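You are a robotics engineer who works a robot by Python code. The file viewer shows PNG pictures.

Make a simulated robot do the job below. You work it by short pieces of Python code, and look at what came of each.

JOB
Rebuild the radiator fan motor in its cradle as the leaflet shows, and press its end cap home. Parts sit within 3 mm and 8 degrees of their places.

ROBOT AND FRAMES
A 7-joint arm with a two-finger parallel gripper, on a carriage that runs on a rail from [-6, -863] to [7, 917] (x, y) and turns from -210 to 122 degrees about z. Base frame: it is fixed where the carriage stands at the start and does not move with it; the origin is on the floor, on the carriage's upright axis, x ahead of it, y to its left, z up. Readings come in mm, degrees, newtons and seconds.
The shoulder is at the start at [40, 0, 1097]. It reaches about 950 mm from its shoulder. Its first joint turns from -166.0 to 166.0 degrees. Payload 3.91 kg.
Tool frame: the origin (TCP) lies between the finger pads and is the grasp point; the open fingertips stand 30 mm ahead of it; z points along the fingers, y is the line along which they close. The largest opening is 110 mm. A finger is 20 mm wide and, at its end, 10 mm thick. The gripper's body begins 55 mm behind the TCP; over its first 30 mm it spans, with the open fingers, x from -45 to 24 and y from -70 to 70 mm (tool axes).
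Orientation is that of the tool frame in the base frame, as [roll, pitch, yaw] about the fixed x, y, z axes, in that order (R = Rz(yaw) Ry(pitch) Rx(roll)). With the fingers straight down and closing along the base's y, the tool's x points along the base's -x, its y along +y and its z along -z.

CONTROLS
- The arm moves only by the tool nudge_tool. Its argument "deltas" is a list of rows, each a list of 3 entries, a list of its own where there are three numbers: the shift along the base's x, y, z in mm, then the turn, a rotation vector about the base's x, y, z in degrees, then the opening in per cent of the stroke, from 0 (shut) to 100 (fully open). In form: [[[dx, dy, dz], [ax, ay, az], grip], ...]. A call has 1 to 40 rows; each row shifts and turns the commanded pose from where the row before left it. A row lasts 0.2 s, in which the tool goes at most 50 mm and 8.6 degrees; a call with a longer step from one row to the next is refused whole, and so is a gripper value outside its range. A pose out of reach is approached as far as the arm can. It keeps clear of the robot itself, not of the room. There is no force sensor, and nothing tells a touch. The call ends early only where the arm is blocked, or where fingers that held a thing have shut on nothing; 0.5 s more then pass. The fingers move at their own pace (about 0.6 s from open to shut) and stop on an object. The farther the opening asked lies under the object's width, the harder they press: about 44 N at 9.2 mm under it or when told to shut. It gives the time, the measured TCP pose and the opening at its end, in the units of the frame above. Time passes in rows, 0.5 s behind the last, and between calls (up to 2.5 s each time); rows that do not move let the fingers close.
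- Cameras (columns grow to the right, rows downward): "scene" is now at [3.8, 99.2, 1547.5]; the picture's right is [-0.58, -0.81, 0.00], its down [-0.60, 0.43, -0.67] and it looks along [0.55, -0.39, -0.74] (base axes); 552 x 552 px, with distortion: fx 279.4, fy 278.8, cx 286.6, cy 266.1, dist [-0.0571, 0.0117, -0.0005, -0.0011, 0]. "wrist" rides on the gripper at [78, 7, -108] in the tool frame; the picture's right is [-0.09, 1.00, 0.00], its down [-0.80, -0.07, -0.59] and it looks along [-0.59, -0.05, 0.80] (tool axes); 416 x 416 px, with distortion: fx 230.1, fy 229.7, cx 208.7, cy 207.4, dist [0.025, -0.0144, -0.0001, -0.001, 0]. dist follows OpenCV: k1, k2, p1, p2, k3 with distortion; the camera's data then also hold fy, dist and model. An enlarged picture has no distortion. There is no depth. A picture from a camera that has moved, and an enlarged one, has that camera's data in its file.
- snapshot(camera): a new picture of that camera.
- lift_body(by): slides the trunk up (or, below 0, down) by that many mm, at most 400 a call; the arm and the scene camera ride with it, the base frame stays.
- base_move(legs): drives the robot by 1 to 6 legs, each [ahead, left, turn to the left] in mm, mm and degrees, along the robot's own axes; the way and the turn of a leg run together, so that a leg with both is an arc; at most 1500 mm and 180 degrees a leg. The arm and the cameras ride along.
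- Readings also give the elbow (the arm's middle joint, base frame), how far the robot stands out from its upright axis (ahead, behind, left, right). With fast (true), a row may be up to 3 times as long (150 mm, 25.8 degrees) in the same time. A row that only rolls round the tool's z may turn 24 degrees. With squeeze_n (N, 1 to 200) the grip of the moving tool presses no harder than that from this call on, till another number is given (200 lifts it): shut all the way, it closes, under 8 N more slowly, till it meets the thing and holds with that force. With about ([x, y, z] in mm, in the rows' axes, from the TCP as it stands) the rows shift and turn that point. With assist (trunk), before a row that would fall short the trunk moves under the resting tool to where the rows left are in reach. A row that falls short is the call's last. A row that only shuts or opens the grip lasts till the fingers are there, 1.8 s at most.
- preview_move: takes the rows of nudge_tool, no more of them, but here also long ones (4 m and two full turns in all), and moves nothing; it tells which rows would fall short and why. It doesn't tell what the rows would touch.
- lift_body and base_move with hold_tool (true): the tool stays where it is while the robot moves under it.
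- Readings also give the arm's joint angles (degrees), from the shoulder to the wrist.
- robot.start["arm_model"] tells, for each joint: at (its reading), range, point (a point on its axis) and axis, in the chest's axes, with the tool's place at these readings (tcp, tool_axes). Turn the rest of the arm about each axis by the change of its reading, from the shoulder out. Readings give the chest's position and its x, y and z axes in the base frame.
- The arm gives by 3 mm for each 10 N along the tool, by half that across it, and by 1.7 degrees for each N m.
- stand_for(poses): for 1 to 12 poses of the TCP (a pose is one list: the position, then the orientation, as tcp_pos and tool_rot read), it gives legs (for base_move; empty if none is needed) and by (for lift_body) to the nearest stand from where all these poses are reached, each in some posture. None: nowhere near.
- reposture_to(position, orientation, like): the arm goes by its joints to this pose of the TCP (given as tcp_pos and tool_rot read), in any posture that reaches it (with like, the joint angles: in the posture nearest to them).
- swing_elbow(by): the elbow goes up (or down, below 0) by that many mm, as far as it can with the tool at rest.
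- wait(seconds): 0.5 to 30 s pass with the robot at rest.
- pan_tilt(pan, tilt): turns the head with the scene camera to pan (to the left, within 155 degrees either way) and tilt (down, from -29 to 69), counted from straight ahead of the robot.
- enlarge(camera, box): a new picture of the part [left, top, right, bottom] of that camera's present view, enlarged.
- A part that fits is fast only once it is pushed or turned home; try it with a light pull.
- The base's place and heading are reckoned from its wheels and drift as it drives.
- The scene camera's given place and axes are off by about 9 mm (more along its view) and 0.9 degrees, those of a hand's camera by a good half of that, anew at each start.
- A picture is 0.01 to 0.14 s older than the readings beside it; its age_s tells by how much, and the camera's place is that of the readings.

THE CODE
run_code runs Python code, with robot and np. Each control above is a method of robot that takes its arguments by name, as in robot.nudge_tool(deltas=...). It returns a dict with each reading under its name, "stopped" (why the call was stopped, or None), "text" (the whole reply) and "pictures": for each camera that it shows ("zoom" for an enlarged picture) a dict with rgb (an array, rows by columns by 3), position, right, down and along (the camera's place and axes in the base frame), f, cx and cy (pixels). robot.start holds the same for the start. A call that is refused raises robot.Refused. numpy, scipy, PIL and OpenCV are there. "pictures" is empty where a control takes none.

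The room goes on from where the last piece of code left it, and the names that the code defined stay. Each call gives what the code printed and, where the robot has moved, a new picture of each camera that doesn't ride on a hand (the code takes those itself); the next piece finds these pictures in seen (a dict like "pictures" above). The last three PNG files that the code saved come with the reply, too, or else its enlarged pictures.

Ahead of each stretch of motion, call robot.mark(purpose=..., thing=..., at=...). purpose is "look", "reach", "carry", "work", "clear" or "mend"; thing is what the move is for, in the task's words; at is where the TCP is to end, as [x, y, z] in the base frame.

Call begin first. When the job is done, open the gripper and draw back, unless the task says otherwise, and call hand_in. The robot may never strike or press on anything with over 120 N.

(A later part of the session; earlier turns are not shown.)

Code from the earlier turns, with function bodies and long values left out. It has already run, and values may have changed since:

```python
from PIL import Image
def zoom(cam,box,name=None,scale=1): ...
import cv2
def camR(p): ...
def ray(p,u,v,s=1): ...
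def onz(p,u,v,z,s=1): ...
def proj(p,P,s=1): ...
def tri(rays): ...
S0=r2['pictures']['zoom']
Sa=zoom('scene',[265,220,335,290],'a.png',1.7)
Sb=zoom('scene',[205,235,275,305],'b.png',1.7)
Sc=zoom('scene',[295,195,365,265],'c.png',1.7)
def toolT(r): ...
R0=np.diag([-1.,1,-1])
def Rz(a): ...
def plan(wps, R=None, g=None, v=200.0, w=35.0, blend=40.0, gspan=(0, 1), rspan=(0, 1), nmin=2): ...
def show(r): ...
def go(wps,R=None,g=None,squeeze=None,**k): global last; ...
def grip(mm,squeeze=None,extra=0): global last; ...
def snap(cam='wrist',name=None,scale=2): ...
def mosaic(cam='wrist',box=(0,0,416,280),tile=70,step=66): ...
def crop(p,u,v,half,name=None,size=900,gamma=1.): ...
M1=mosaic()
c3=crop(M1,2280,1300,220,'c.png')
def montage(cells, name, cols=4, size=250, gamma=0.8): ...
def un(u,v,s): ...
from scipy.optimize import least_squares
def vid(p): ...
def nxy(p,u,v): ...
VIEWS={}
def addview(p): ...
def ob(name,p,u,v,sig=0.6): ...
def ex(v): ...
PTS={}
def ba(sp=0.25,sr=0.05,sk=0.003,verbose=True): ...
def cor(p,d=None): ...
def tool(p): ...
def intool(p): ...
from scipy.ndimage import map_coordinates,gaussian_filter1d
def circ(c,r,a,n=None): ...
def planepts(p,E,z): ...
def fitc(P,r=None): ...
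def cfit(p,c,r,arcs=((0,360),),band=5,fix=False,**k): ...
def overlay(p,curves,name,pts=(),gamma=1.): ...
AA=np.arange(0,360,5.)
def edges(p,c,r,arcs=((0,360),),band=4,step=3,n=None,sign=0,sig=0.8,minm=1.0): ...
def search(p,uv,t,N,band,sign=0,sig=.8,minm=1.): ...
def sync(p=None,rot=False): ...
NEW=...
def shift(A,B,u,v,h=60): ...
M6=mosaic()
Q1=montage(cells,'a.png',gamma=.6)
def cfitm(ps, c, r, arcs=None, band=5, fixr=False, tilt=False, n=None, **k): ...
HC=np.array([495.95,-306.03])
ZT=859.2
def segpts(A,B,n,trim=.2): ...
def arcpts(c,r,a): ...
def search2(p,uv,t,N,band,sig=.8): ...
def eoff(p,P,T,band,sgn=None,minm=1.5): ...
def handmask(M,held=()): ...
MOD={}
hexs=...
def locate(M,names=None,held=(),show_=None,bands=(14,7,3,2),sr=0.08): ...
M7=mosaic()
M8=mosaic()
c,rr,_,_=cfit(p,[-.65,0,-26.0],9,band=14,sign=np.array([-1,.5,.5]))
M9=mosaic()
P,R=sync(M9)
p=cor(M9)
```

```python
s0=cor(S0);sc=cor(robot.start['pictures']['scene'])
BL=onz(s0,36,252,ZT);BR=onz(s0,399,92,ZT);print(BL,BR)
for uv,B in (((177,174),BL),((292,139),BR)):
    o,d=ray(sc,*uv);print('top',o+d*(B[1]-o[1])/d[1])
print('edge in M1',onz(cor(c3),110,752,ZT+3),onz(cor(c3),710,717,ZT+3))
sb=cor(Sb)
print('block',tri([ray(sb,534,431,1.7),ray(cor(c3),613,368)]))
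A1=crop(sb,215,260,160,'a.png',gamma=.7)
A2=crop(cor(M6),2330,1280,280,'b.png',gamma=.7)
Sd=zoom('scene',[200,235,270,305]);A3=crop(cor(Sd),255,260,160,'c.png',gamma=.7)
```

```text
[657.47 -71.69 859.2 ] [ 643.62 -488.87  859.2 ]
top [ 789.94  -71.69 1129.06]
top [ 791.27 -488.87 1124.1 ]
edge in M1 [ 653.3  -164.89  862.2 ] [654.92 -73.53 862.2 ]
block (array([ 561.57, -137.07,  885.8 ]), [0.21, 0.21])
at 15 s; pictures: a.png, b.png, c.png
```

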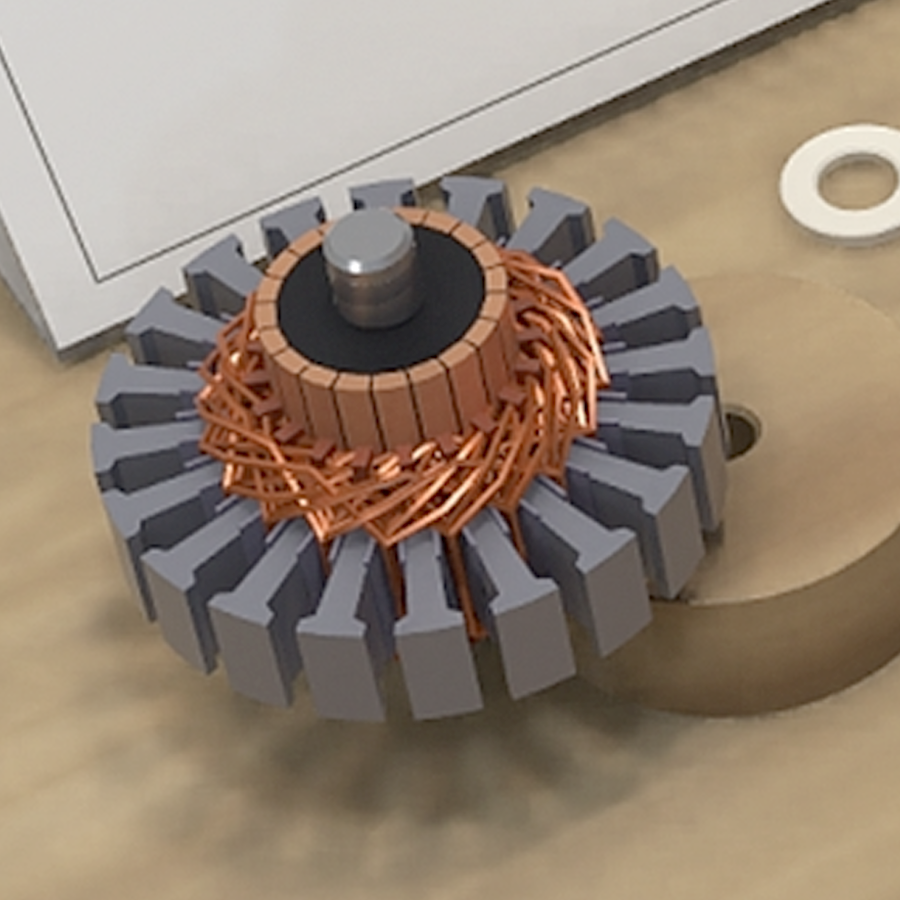

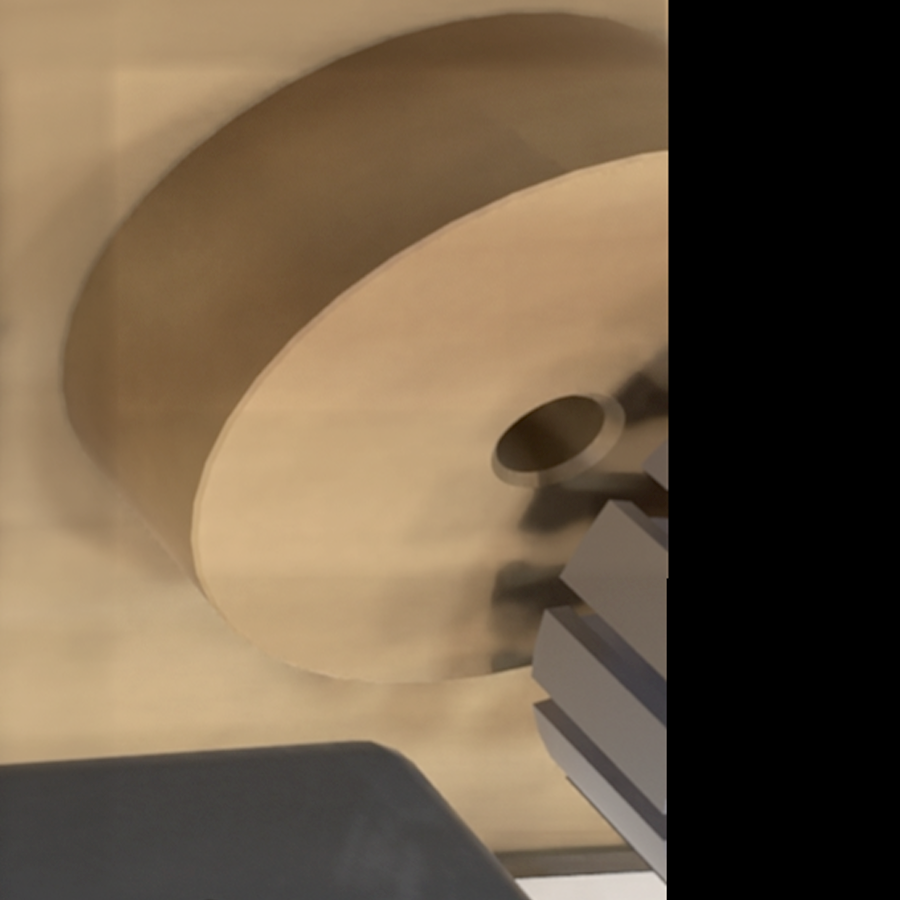

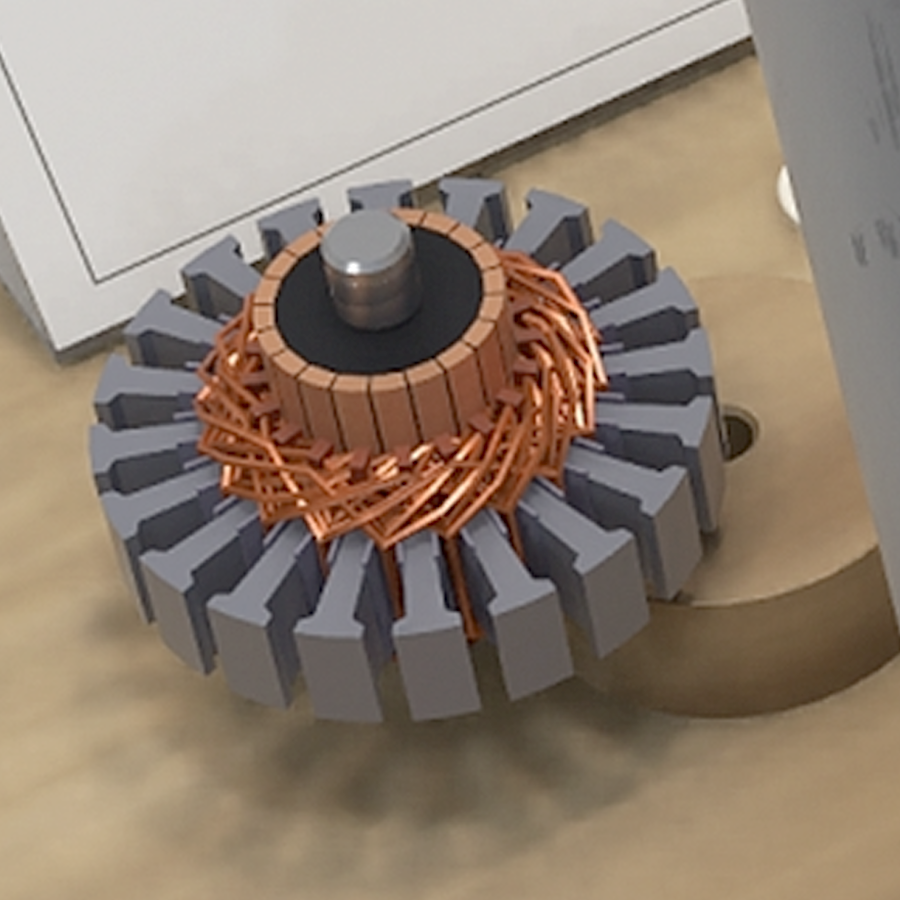

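```python
robot.mark(purpose='reach',thing='armature',at=[562,-92,960])
r=go([[496,-306,1015],[562,-92,1018]],g=60,v=180,blend=42,gspan=(.3,.8))
M10=mosaic();sync(M10)
Image.fromarray(M10['rgb']).resize((1238,836),Image.LANCZOS).save('a.png')
p=cor(M10);A4=crop(M10,*proj(p,[562,-92,925])[0],340,'b.png',gamma=.7)
```

```text
t 17.7 stopped None tcp [ 561.4  -92.7 1017.2] cmd [ 562.  -92. 1018.] rot [-179.7, -0.1, 179.8] open 59.6 q [-15.2, 33.5, -34.3, 97.8, 21.8, 55.6, -27.0] chest [0.2, -0.6, 1096.4]
tool [ 561.08  -92.78 1016.66] err [-0.92 -0.78 -1.34] roterr [-0.24  0.05 -0.16]
at 18 s; pictures: scene, a.png, b.png
```

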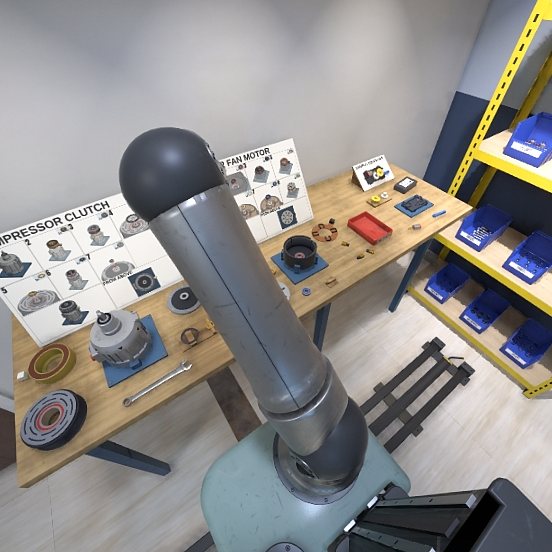

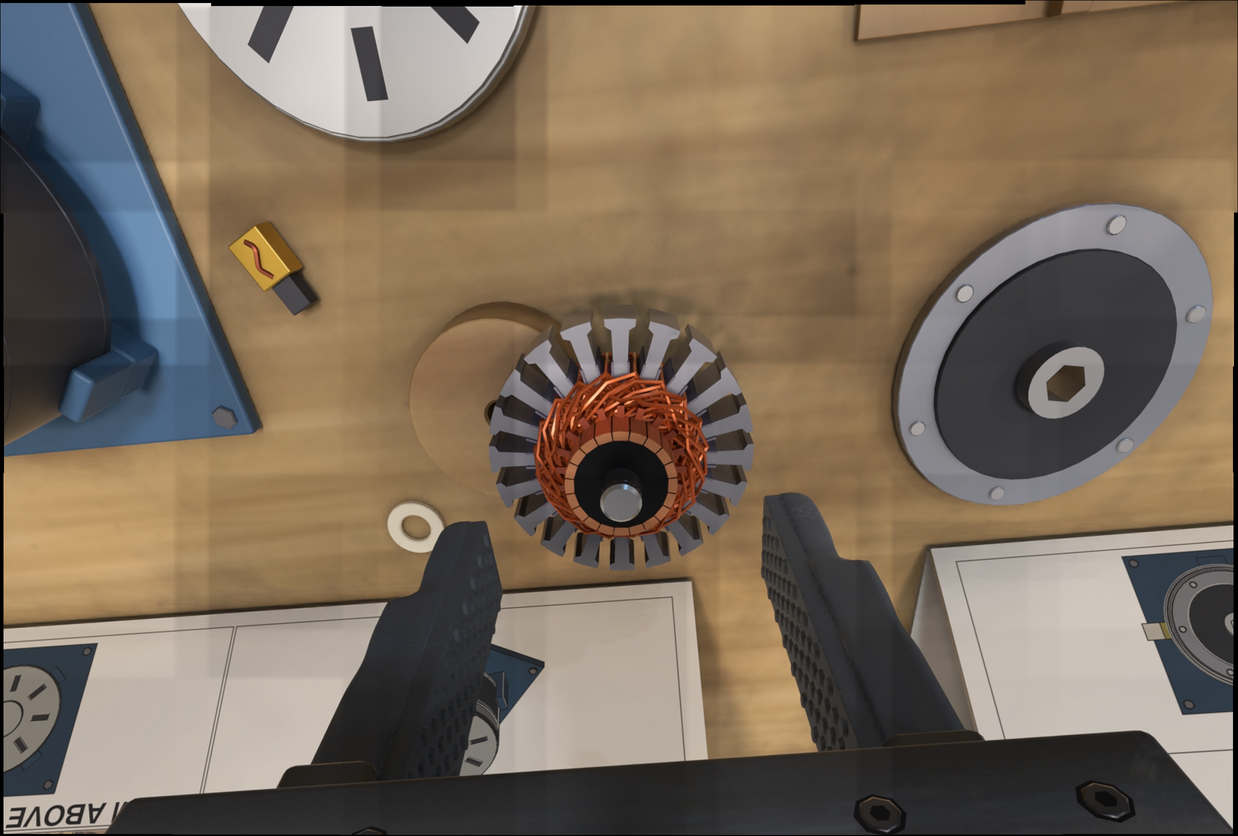

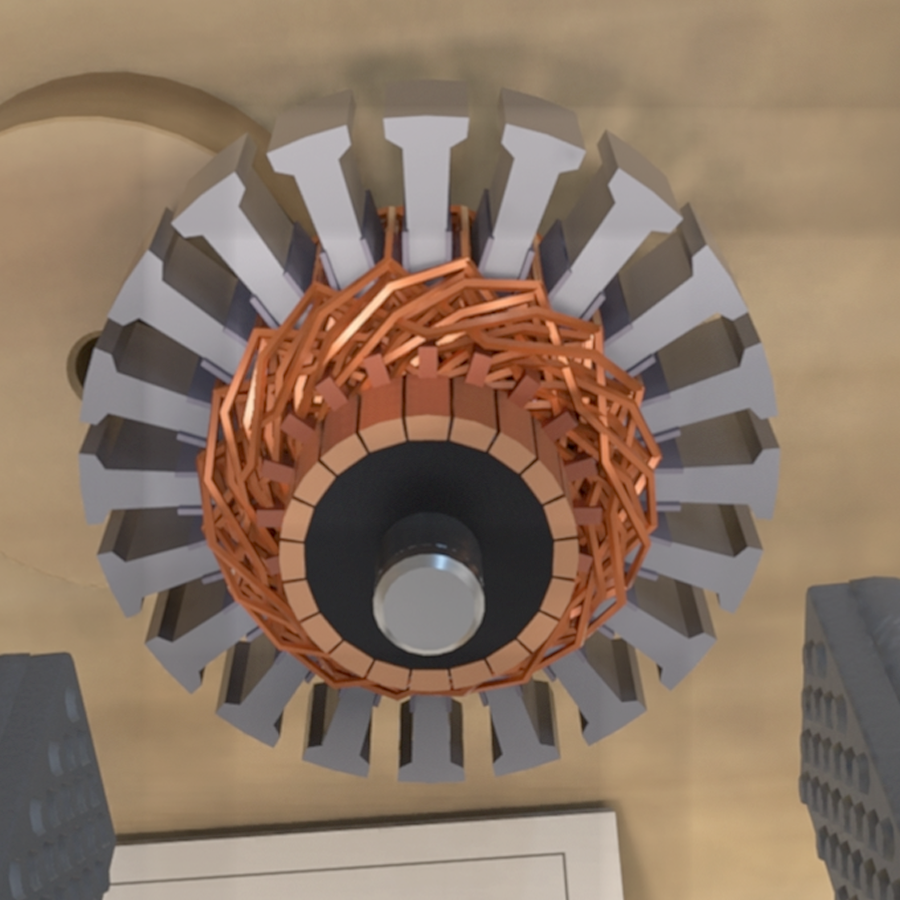

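```python
p=cor(M10)
NEW.update(boltD=onz(p,448,835,869),lf=onz(p,1346,1193,872),top=onz(cor(A4),430,610,953),b4a=onz(p,458,496,871))
cells=[(M10,*proj(p,PTS[n])[0],h,n) for n,h in (('wash',70),('b4c',40),('b4k',40))]+[(Sa,*proj(cor(Sa),PTS['b4k'])[0],16,'b4k')]
for n,S_,k in (('boltD',Sa,1),('lf',Sb,1),('top',Sb,1.5),('b4a',Sa,1)):
    for M,h in((S_,16),(M10,40)): cells.append((M,*proj(cor(M),NEW[n])[0],h*k,n))
cells+=[(c3,703,765,40,'lf'),(Sc,*proj(cor(Sc),PTS['conn'])[0],16,'conn'),(M6,*proj(cor(M6),NEW['b4a'])[0],45,'b4a'),(M1,*proj(cor(M1),NEW['b4a'])[0],30,'b4a')]
Q1=montage(cells,'a.png',gamma=.7)
Se=zoom('scene',[265,215,335,285],'b.png',1.7);Sf=zoom('scene',[310,205,380,275],'c.png',1.7);print(Se['position'],Se['along'])
```

```text
[   3.8   99.2 1547.6] [ 0.55 -0.39 -0.74]
at 18 s; pictures: a.png, b.png, c.png
```

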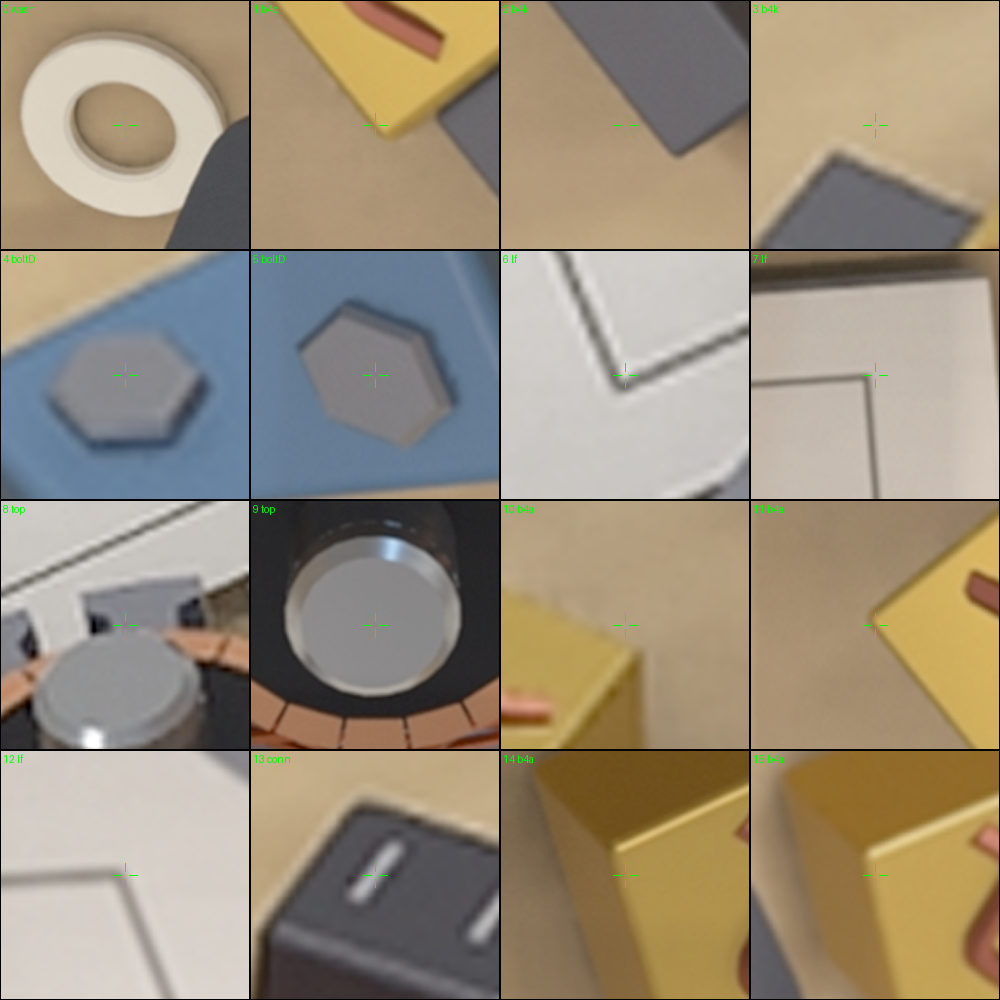

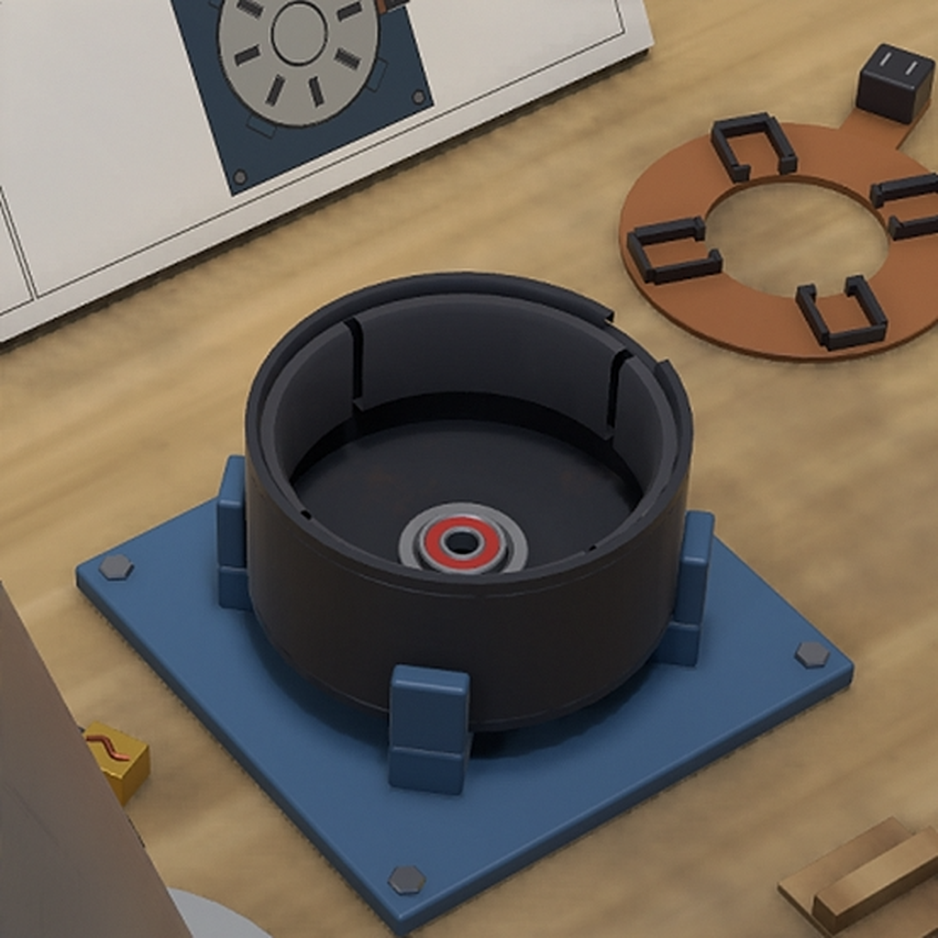

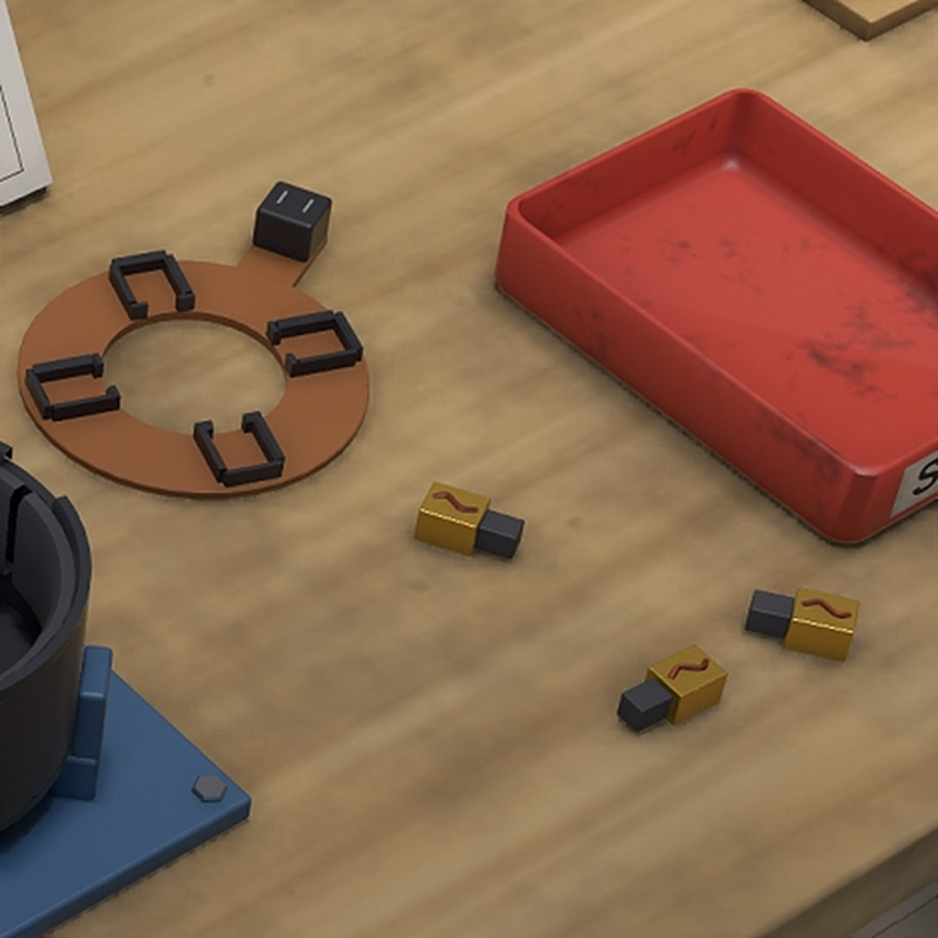

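```python
for M in (M7,M8,M9):
    for n in ('boltA','boltB','gL2','gR2'): ob(n,M,*proj(cor(M),PTS[n])[0],.7)
for n,i,u,v,s in [('wash',0,123,130,.7),('b4c',1,386,141,.7),('b4k',2,677,158,.7),('b4k',3,836,150,.8),('boltD',4,126,376,.6),('boltD',5,372,381,.5),('lf',6,621,389,.4),('lf',7,866,377,.4),('lf',12,120,874,.5),
  ('top',8,116,680,.7),('top',9,374,624,.5),('b4a',10,641,651,.8),('b4a',11,868,619,.7),('conn',13,376,872,.5),('b4a',14,614,850,.8),('b4a',15,866,855,.8)]: ob(n,Q1[i],u,v,s)
old=cor(M6)
ba(sp=0.7,sr=0.08)
def rebase(old,new):
    # carry the housing model along with the refitted view
    global HC,MOD
    Rr=camR(new)@camR(old).T;f=lambda P:(P-old['position'])@Rr.T+new['position']
    for n in MOD: MOD[n]=(f(MOD[n][0]),MOD[n][1]@Rr.T,MOD[n][2])
    h=f(np.r_[HC,920.]);HC=h[:2];print('HC',h)
rebase(old,cor(M6))
ps=[cor(M10),cor(Sb)];t=PTS['top']
c0,_=tri([ray(cor(A4),430,562),ray(cor(Sb),323,347,1.7)]);print(c0)
print('black',cfitm(ps,c0,14.5,[((0,360),),((40,300),)],band=6,sign=1))
print('black tilt',cfitm(ps,c0,14.5,[((0,360),),((40,300),)],band=6,sign=1,tilt=True))
cm=cfitm(ps,c0,14.5,[((0,360),),((40,300),)],band=6,sign=1)[0]
cur=[circ(cm,17,AA),circ(cm-[0,0,14],17,AA),circ(cm-[0,0,26],44,AA),circ(cm-[0,0,46],44,AA),circ(t,6,AA)]
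overlay(cor(A4),cur,'a.png');overlay(crop(cor(Sb),215,260,160,gamma=.7),cur,'b.png')
```

```text
cost 23.2 w [-1.19 -1.94  1.1   0.09 -0.32  0.48] sd [0.29 0.34 0.65 0.12 0.1  0.07] s [ 2.67  1.21  3.16 -0.09 -0.02  0.19] k 0.0009 0.0023 fin [ 9.64  0.72 30.  ]
[ -25.5 -417.4 1339.8] [ 0.35  0.09 -0.02 -0.02 -0.02  0.03]
[ 311.7 -414.3 1182.2] [-0.34  0.29  0.05  0.03  0.03 -0.05]
[ 334.9 -414.1 1051.7] [-0.02 -0.29  0.1  -0.05  0.01  0.01]
[   3.8   99.2 1547.5] [-0.01 -0.03 -0.03  0.   -0.   -0.  ]
[ 339.3 -419.1 1002.2] [-0.49 -0.76 -0.65  0.03 -0.01  0.03]
[ 417.9 -298.5 1052.5] [ 0.73  0.05 -0.12 -0.02 -0.04 -0.02]
[ 421.3 -299.4 1033.9] [-0.98 -0.46 -0.16  0.01  0.02 -0.04]
[ 417.7 -299.  1028.3] [ 0.49  0.45  0.49  0.01 -0.01  0.01]
[ 417.5 -299.3 1027.8] [ 0.61  0.41  0.34  0.   -0.01  0.01]
[ 483.2  -85.1 1124.3] [-0.39  0.19 -0.02  0.01  0.03  0.01]
b1a [ 384.08 -546.09  871.07] [0.52 0.64 0.92]
b1c [ 396.8  -537.15  870.95] [0.53 0.64 0.95]
b2a [ 397.75 -500.22  871.25] [0.53 0.54 0.94]
b2c [ 398.62 -484.69  871.46] [0.55 0.53 1.05]
b3k [ 457.51 -498.7   869.37] [0.64 0.53 0.93]
b4a [ 503.53 -217.63  869.72] [0.53 0.4  0.76]
b4c [ 517.78 -211.44  869.57] [0.55 0.41 0.77]
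b4k [ 526.23 -204.92  867.63] [0.56 0.42 0.77]
blue [ 384.44 -247.84  866.12] [0.49 0.48 0.91]
boltA [ 433.56 -367.77  868.85] [0.44 0.31 0.66]
boltB [ 434.67 -243.83  868.45] [0.45 0.37 0.73]
boltD [ 558.67 -244.79  868.94] [0.68 0.71 1.24]
conn [ 590.39 -529.85  877.05] [0.71 0.62 0.91]
gL [ 498.44 -256.96  928.58] [0.67 0.43 0.93]
gL2 [ 495.09 -257.08  928.83] [0.61 0.4  0.82]
gR [ 497.42 -355.38  929.02] [0.53 0.32 0.71]
gR2 [ 494.36 -355.47  928.99] [0.5  0.31 0.66]
hole [ 571.23 -127.13  874.36] [ 9.59 10.71 11.08]
knot [ 454.92 -516.72  860.57] [0.97 0.84 1.48]
lf [655.84 -81.02 870.44] [0.9  0.67 1.03]
n1 [ 485.01 -357.94  933.57] [1.91 1.62 3.24]
post [ 463.73 -349.99  904.6 ] [0.81 0.45 1.09]
rbase [ 386.38 -353.6   862.81] [0.46 0.38 0.91]
rbase2 [ 354.71 -353.28  862.55] [0.43 0.39 0.92]
red [ 415.31 -425.95  865.57] [0.54 0.36 1.01]
rest [ 366.7  -353.26  870.31] [0.43 0.37 0.84]
top [571.72 -95.15 943.67] [0.95 0.58 1.58]
wash [ 615.64 -188.4   861.36] [0.72 0.48 0.86]
big []
fing [-0.34 -0.15 -0.12  0.4   0.28 -0.2  -0.35  0.56 -0.05 -0.32  0.15 -0.4  -0.25  0.75  0.51 -0.81  0.28  0.81  0.22 -0.71]
HC [ 496.03 -306.31  919.71]
[571.47 -94.99 932.54]
black (array([571.77, -95.25, 931.08]), 14.281, array([0., 0.]), 0.3, [120, 87])
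black tilt (array([571.78, -95.25, 931.07]), 14.293, array([-0.26,  0.24]), 0.28, [120, 87])
at 18 s; pictures: a.png, b.png
```

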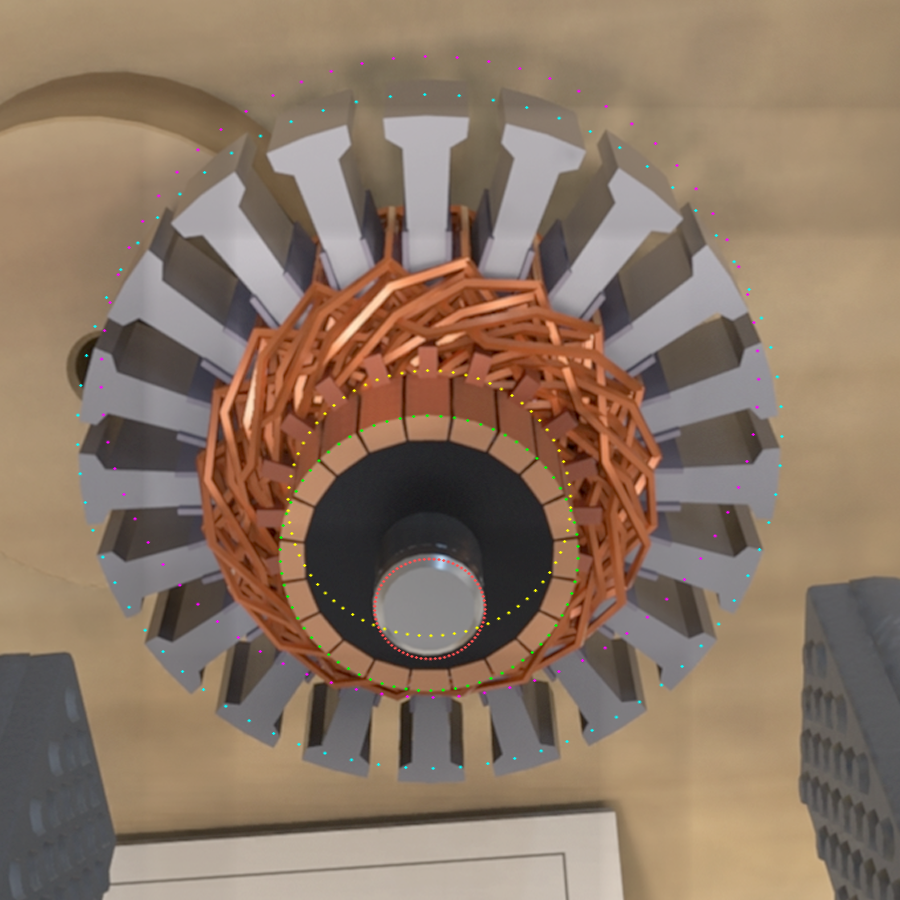

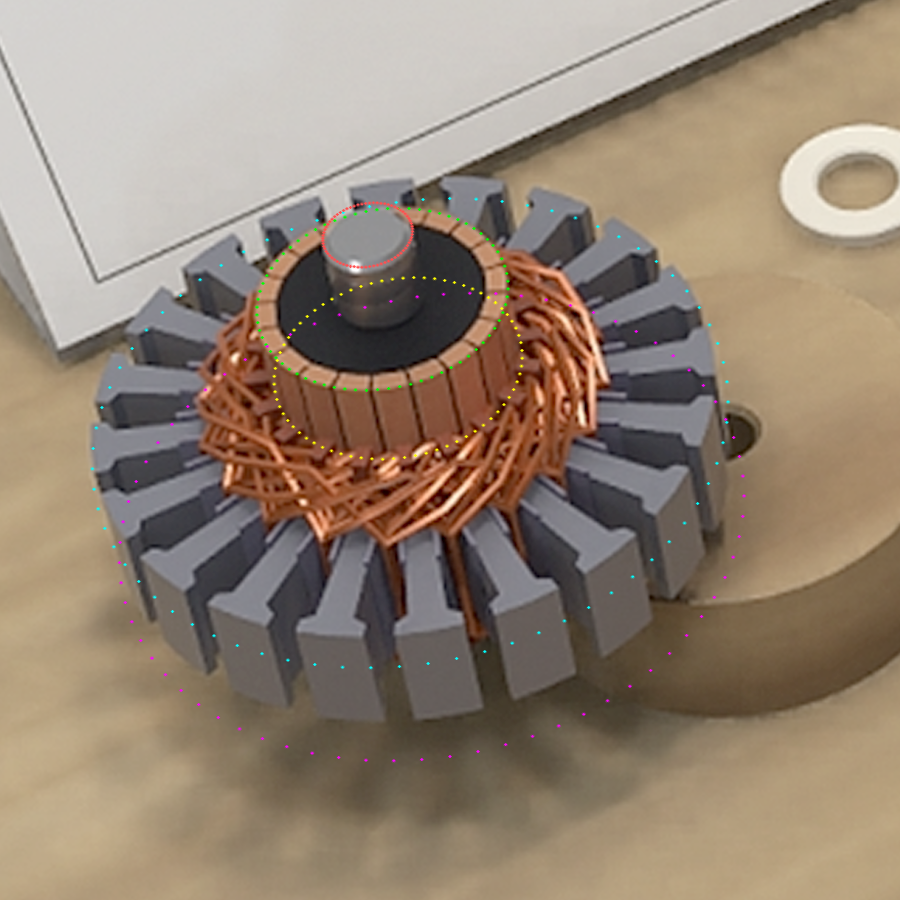

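```python
sync(M10)
robot.mark(purpose='reach',thing='armature',at=[571.8,-95.2,951.2])
r=go([[571.8,-95.2,985],[571.8,-95.2,951.2]],g=46,v=70)
M11=mosaic();P,R=sync(M11)
p=cor(M11)
for z in (930.3,931.3,932.3):
    c,rr,e,n=cfit(p,[571.8,-95.2,z],14.28,band=16,sign=1);print(c,rr,e,n,'in tool',R0@R.T@(c-P))
print(cfit(cor(M10),[571.8,-95.2,931.3],14.28,band=6,sign=1))
overlay(crop(p,*proj(p,c)[0],420),[circ(c,17,AA)],'a.png',gamma=.7)
```

```text
tool [ 560.65  -92.55 1016.61] err [-0.44  0.23 -0.05] roterr [-0.23  0.08 -0.15]
t 19.5 stopped None tcp [573.4 -94.7 951.6] cmd [571.8 -95.2 951.2] rot [179.7, -0.1, -179.7] open 45.5 q [-11.6, 40.2, -30.1, 97.6, 25.6, 49.3, -29.8] chest [0.1, -0.5, 1096.4]
tool [572.47 -95.05 951.11] err [ 0.67  0.15 -0.09] roterr [ 0.25 -0.03  0.21]
[571.47 -95.55 930.3 ] 14.379 0.032 115 in tool [ -1.01  -0.59 -20.8 ]
[570.85 -95.5  931.3 ] 14.265 0.032 115 in tool [ -1.63  -0.53 -19.8 ]
[570.24 -95.46 932.3 ] 14.151 0.032 115 in tool [ -2.25  -0.48 -18.8 ]
(array([571.65, -95.26, 931.3 ]), 14.266, 0.03, 120)
at 19 s; pictures: scene, a.png
```

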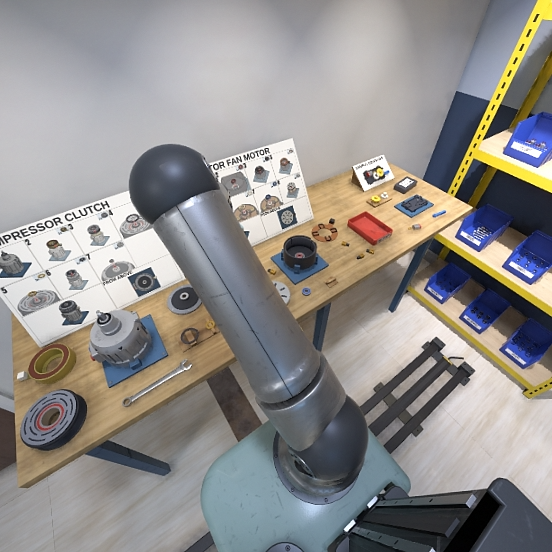

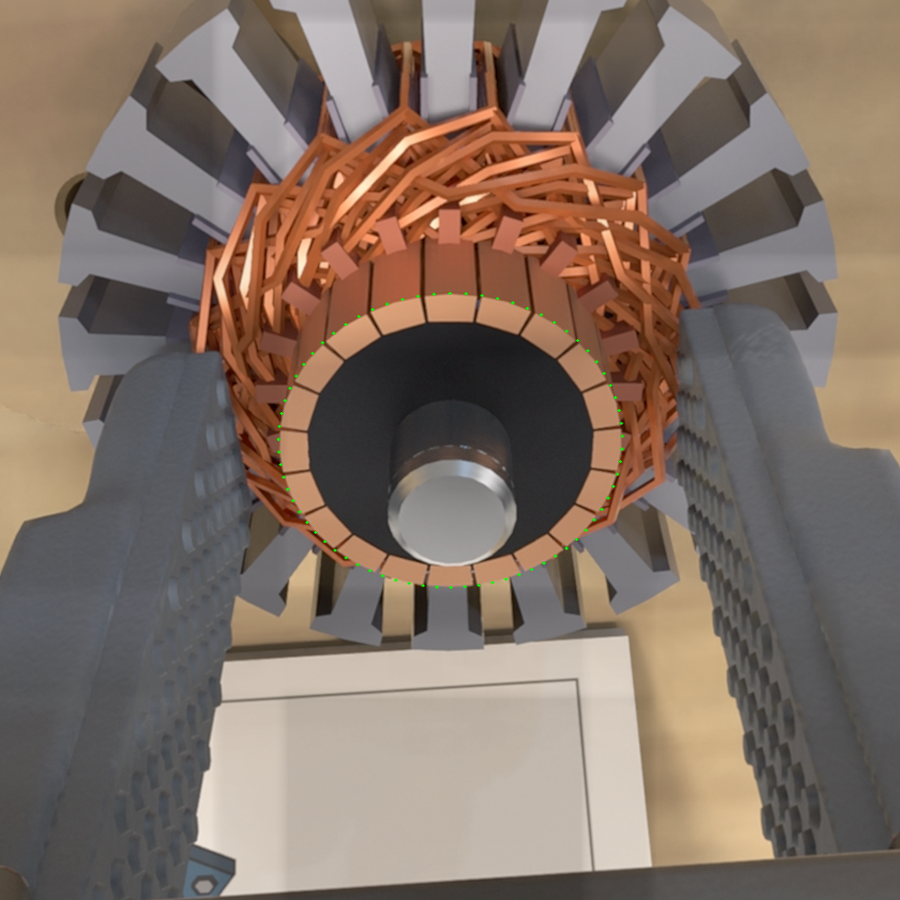

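```python
r=grip(0,squeeze=45)
M12=mosaic();P,R=sync(M12)
for M in (M11,M12):
    p=intool(M);c,rr,e,n=cfit(p,[-1.6,-.3,-19.8],14.28,band=12,sign=1);print('black',c,rr,e,n)
    for dz in (12,13): print(' top',cfit(p,c+[0,0,dz],5.0,((100,260),),band=4,sign=0))
    for dz in (-19,-20,-21): print(' lam',cfit(p,c+[0,0,dz],43,((95,265),),band=5,step=1,sign=np.array([.3,0,-1])))
overlay(crop(p,*proj(p,c-[0,0,15])[0],440),[circ(c,17,AA),circ(c+[0,0,-20],43,AA),circ(c+[0,0,-38],43,AA),circ(c+[0,0,12.5],5,AA)],'a.png',gamma=.7)
```

```text
t 20.3 stopped None tcp [573.4 -94.8 951.6] cmd [572.47 -95.05 951.11] rot [179.8, -0.1, -179.7] open 33.5 q [-11.6, 40.2, -30.1, 97.6, 25.6, 49.3, -29.8] chest [0.2, -0.5, 1096.4]
tool [572.39 -95.21 951.02] err [-0.08 -0.17 -0.08] roterr [ 0.22 -0.03  0.21]
black [ -1.63  -0.54 -19.8 ] 14.265 0.037 115
 top (array([-1.37, -0.49, -7.8 ]), 4.998, 0.013, 54)
 top (array([-2.05, -0.44, -6.8 ]), 4.954, 0.013, 54)
 lam (array([ -2.46,  -0.58, -38.8 ]), 42.397, 0.025, 140)
 lam (array([ -1.93,  -0.63, -39.8 ]), 42.69, 0.025, 140)
 lam (array([ -1.4 ,  -0.67, -40.8 ]), 42.984, 0.025, 140)
black [ -1.13   0.02 -19.8 ] 14.315 0.047 116
 top (array([-0.8 ,  0.15, -7.8 ]), 5.037, 0.007, 53)
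 top (array([-1.49,  0.2 , -6.8 ]), 4.993, 0.007, 53)
 lam (array([ -2.03,  -0.11, -38.8 ]), 42.517, 0.032, 138)
 lam (array([ -1.49,  -0.15, -39.8 ]), 42.816, 0.033, 139)
 lam (array([ -0.96,  -0.19, -40.8 ]), 43.11, 0.033, 139)
at 20 s; pictures: scene, a.png
```

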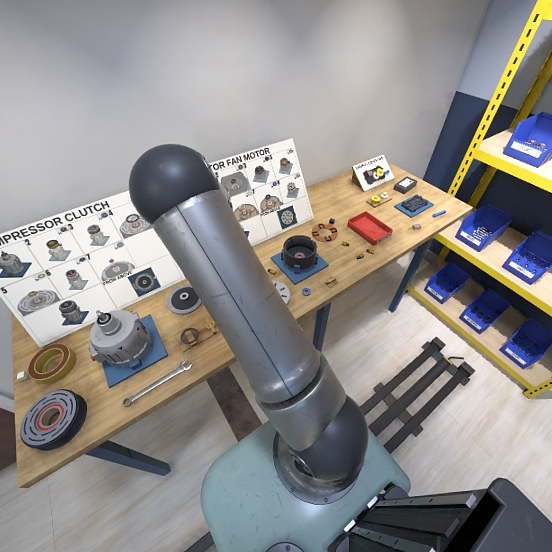

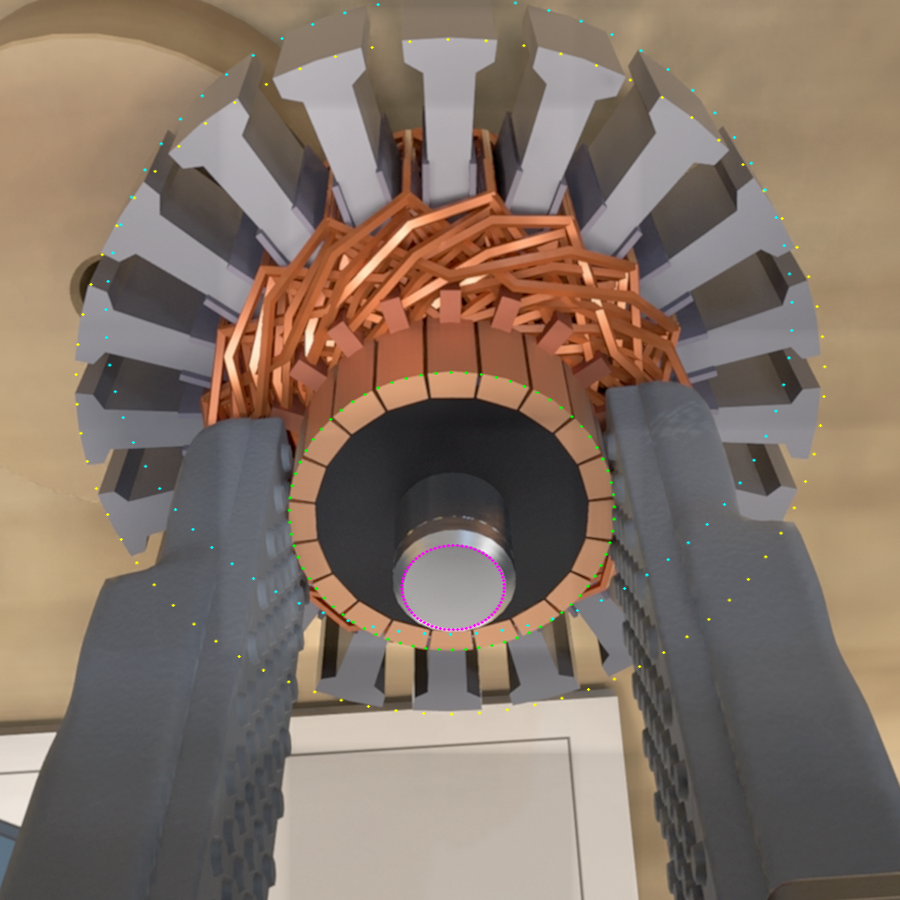

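```python
def armpose(M,c0=(-1.35,0,-19.4),band=10,verbose=True):
    p=intool(M);c,rr,e,n=cfit(p,c0,14.265,band=band,sign=1);o=p['position'];c=o+(c-o)*14.265/rr
    t=cfit(p,c+[0,0,12.38],5.0,((100,260),),band=4,sign=0);l=cfit(p,c+[0,0,-20.55],42.85,((95,265),),band=6,step=1,sign=np.array([.3,0,-1]))
    ax=t[0]-l[0];ax/=np.linalg.norm(ax);P,R=tool(M);W=lambda x:P+R@R0@x
    if verbose: print('in hand',c,e,t,l,'\n world: comm',W(c),'lam',W(l[0]),'tip',W(c-72.5*ax),'tilt deg',np.degrees(R@R0@ax)[:2])
    return c,ax
armpose(M12)
robot.mark(purpose='carry',thing='armature',at=[497.4,-306.3,963])
r=go([[572.4,-95.2,1055],[497.4,-306.2,1055],[497.4,-306.2,997]],v=140,blend=45)
M13=mosaic();locate(M13,['boltA','boltB']);P,R=sync(M13)
c,ax=armpose(M13)
Image.fromarray(M13['rgb']).resize((1238,836),Image.LANCZOS).save('a.png')
p=cor(M13);overlay(crop(p,*proj(p,[*HC,940])[0],480),[circ([*HC,933.35],52.87,AA),circ([*HC,929],46.7,AA)],'b.png',gamma=.6)
```

```text
in hand [ -1.4    0.04 -19.36] 0.047 (array([-1.36,  0.19, -6.98]), 5.001, 0.007, 53) (array([ -1.43,  -0.16, -39.91]), 42.854, 0.034, 140) 
 world: comm [571.   -95.1  931.66] lam [570.99 -95.22 911.11] tip [570.9  -95.6  859.16] tilt deg [0.07 0.39]
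t 24.4 stopped None tcp [ 498.6 -304.1  997.3] cmd [ 497.4 -306.2  997. ] rot [179.8, -0.1, -179.7] open 33.5 q [9.7, 37.9, -34.0, 94.1, 24.8, 55.8, -52.6] chest [0.4, -0.6, 1096.7]
locate d [ 1.35  0.9   0.24  0.04 -0.06 -0.02] {'boltA': (24, 24, 0.11), 'boltB': (24, 24, 0.14)}
tool [ 496.97 -304.5   997.11] err [-0.43  1.7   0.11] roterr [0.24 0.   0.18]
in hand [ -1.41   0.04 -19.35] 0.05 (array([-1.37,  0.19, -6.97]), 4.999, 0.011, 54) (array([ -1.36,  -0.17, -39.9 ]), 42.912, 0.032, 132) 
 world: comm [ 495.57 -304.38  977.76] lam [ 495.61 -304.5   957.21] tip [ 495.6  -304.87  905.26] tilt deg [-0.03  0.39]
at 24 s; pictures: scene, a.png, b.png
```

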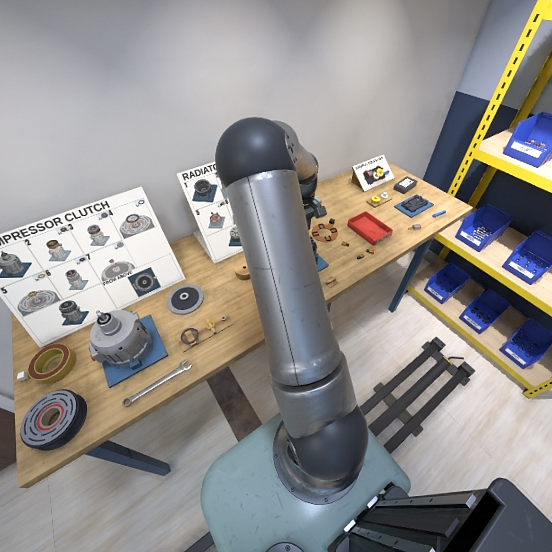

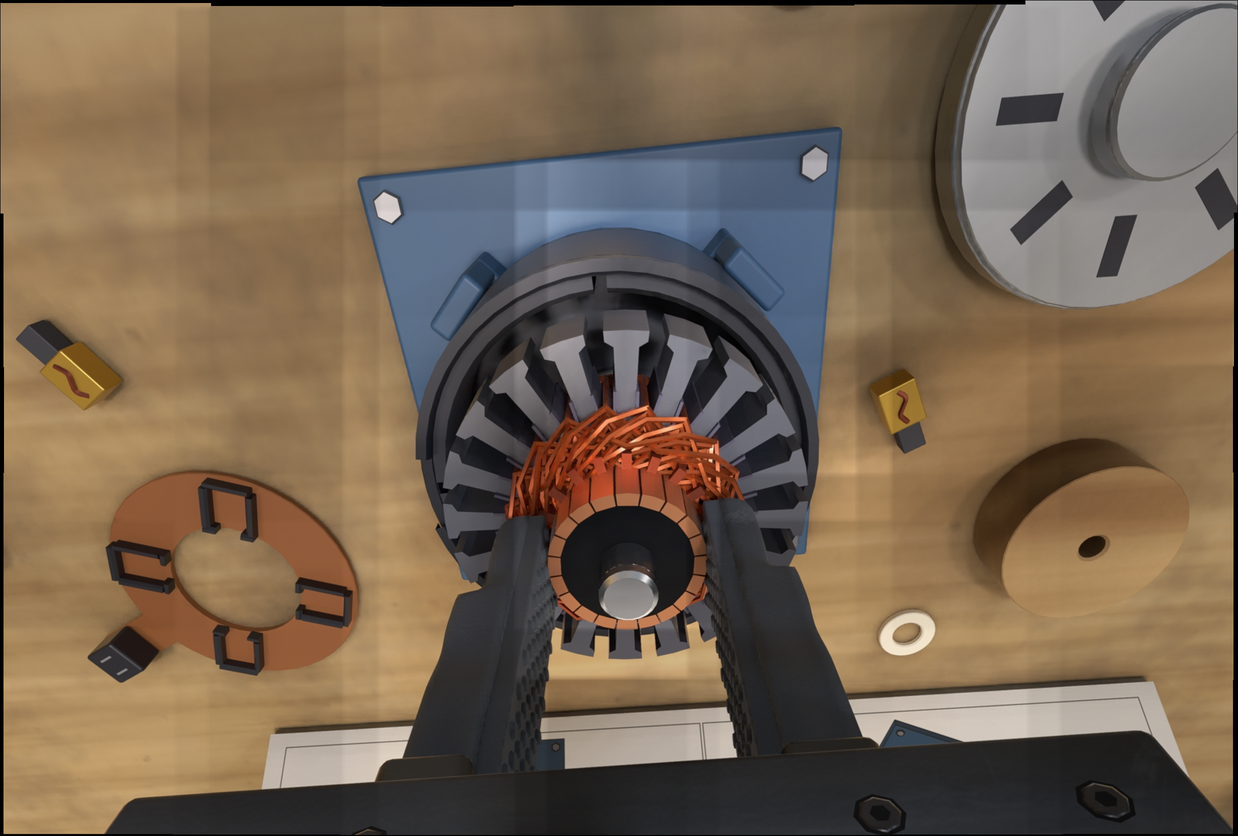

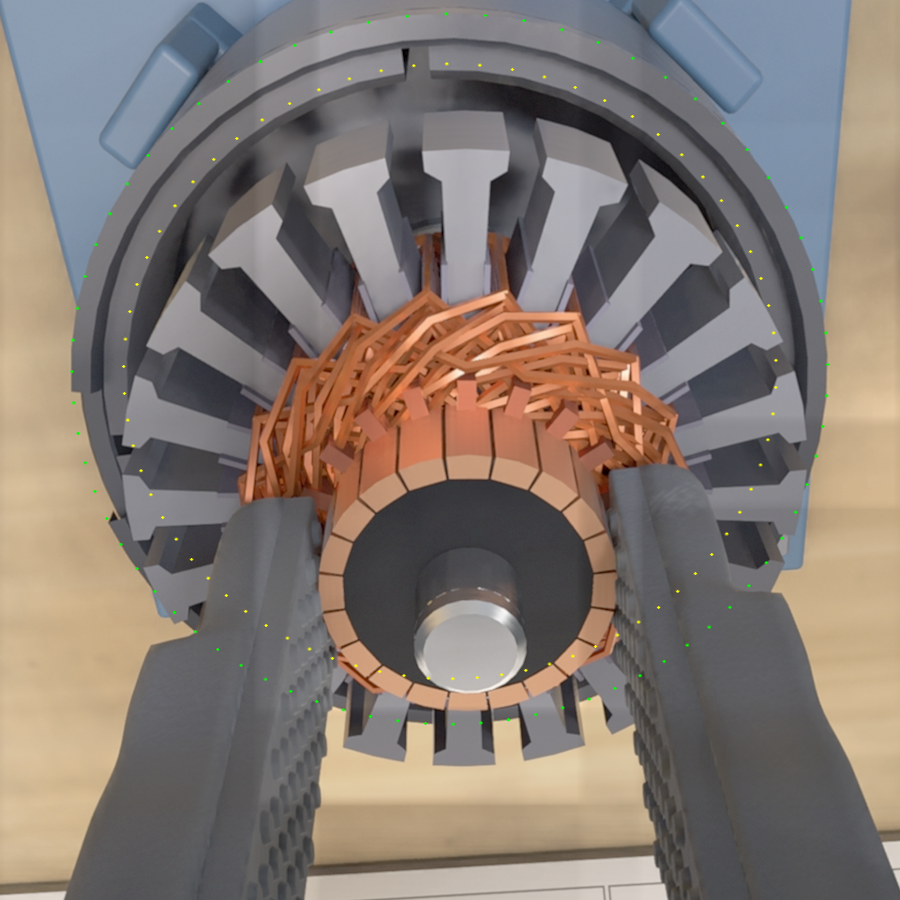

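```python
locate(M13,held=[np.vstack([circ([-1.4,0,-40],44,AA),circ([-1.4,0,-58],44,AA)])]);P,R=sync(M13);c,ax=armpose(M13)
tip=P+R@R0@(c-72.5*ax);dl=np.r_[np.array([496.1,-306.15])-tip[:2],0]
r=go([P+dl+[0,0,-4],P+dl+[0,0,-10]],v=20,nmin=4)
ARMH=[np.vstack([circ([-1.4,0,-40],44,AA),circ([-1.4,0,-58],44,AA)])]
M14=mosaic();locate(M14,held=ARMH);P,R=sync(M14);c,ax=armpose(M14)
p=cor(M14);overlay(crop(p,*proj(p,[*HC,940])[0],480),[circ([*HC,933.35],52.87,AA),circ([*HC,929],46.7,AA)],'b.png',gamma=.6)
```

```text
locate d [ 1.44  1.13  0.23 -0.01 -0.04 -0.01] {'boltA': (24, 24, 0.17), 'boltB': (24, 24, 0.15), 'rimL': (19, 19, 0.27), 'rimR': (11, 12, 0.3)}
tool [ 497.02 -304.36  997.08] err [ 0.05  0.14 -0.02] roterr [0.2  0.02 0.18]
in hand [ -1.41   0.04 -19.35] 0.05 (array([-1.37,  0.19, -6.97]), 4.999, 0.011, 54) (array([ -1.36,  -0.17, -39.9 ]), 42.912, 0.032, 132) 
 world: comm [ 495.61 -304.25  977.74] lam [ 495.65 -304.4   957.19] tip [ 495.62 -304.81  905.24] tilt deg [-0.01  0.44]
t 25.4 stopped None tcp [ 498.3 -306.9  987.5] cmd [ 497.5  -305.7   987.08] rot [179.8, -0.1, -179.7] open 33.5 q [10.3, 38.9, -33.5, 94.0, 25.3, 54.9, -52.9] chest [0.4, -0.7, 1096.7]
locate d [ 0.59  0.01 -1.05 -0.02 -0.02  0.01] {'boltA': (24, 24, 0.13), 'boltB': (24, 24, 0.16), 'rimL': (23, 23, 0.25), 'rimR': (14, 14, 0.27)}
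tool [ 498.27 -306.2   987.33] err [ 0.76 -0.5   0.24] roterr [0.2  0.08 0.16]
in hand [ -1.4    0.04 -19.35] 0.05 (array([-1.37,  0.19, -6.97]), 5.001, 0.012, 54) (array([ -1.36,  -0.16, -39.9 ]), 42.915, 0.033, 133) 
 world: comm [ 496.84 -306.1   967.98] lam [ 496.85 -306.22  947.43] tip [ 496.75 -306.62  895.48] tilt deg [0.07 0.41]
at 25 s; pictures: scene, b.png
```

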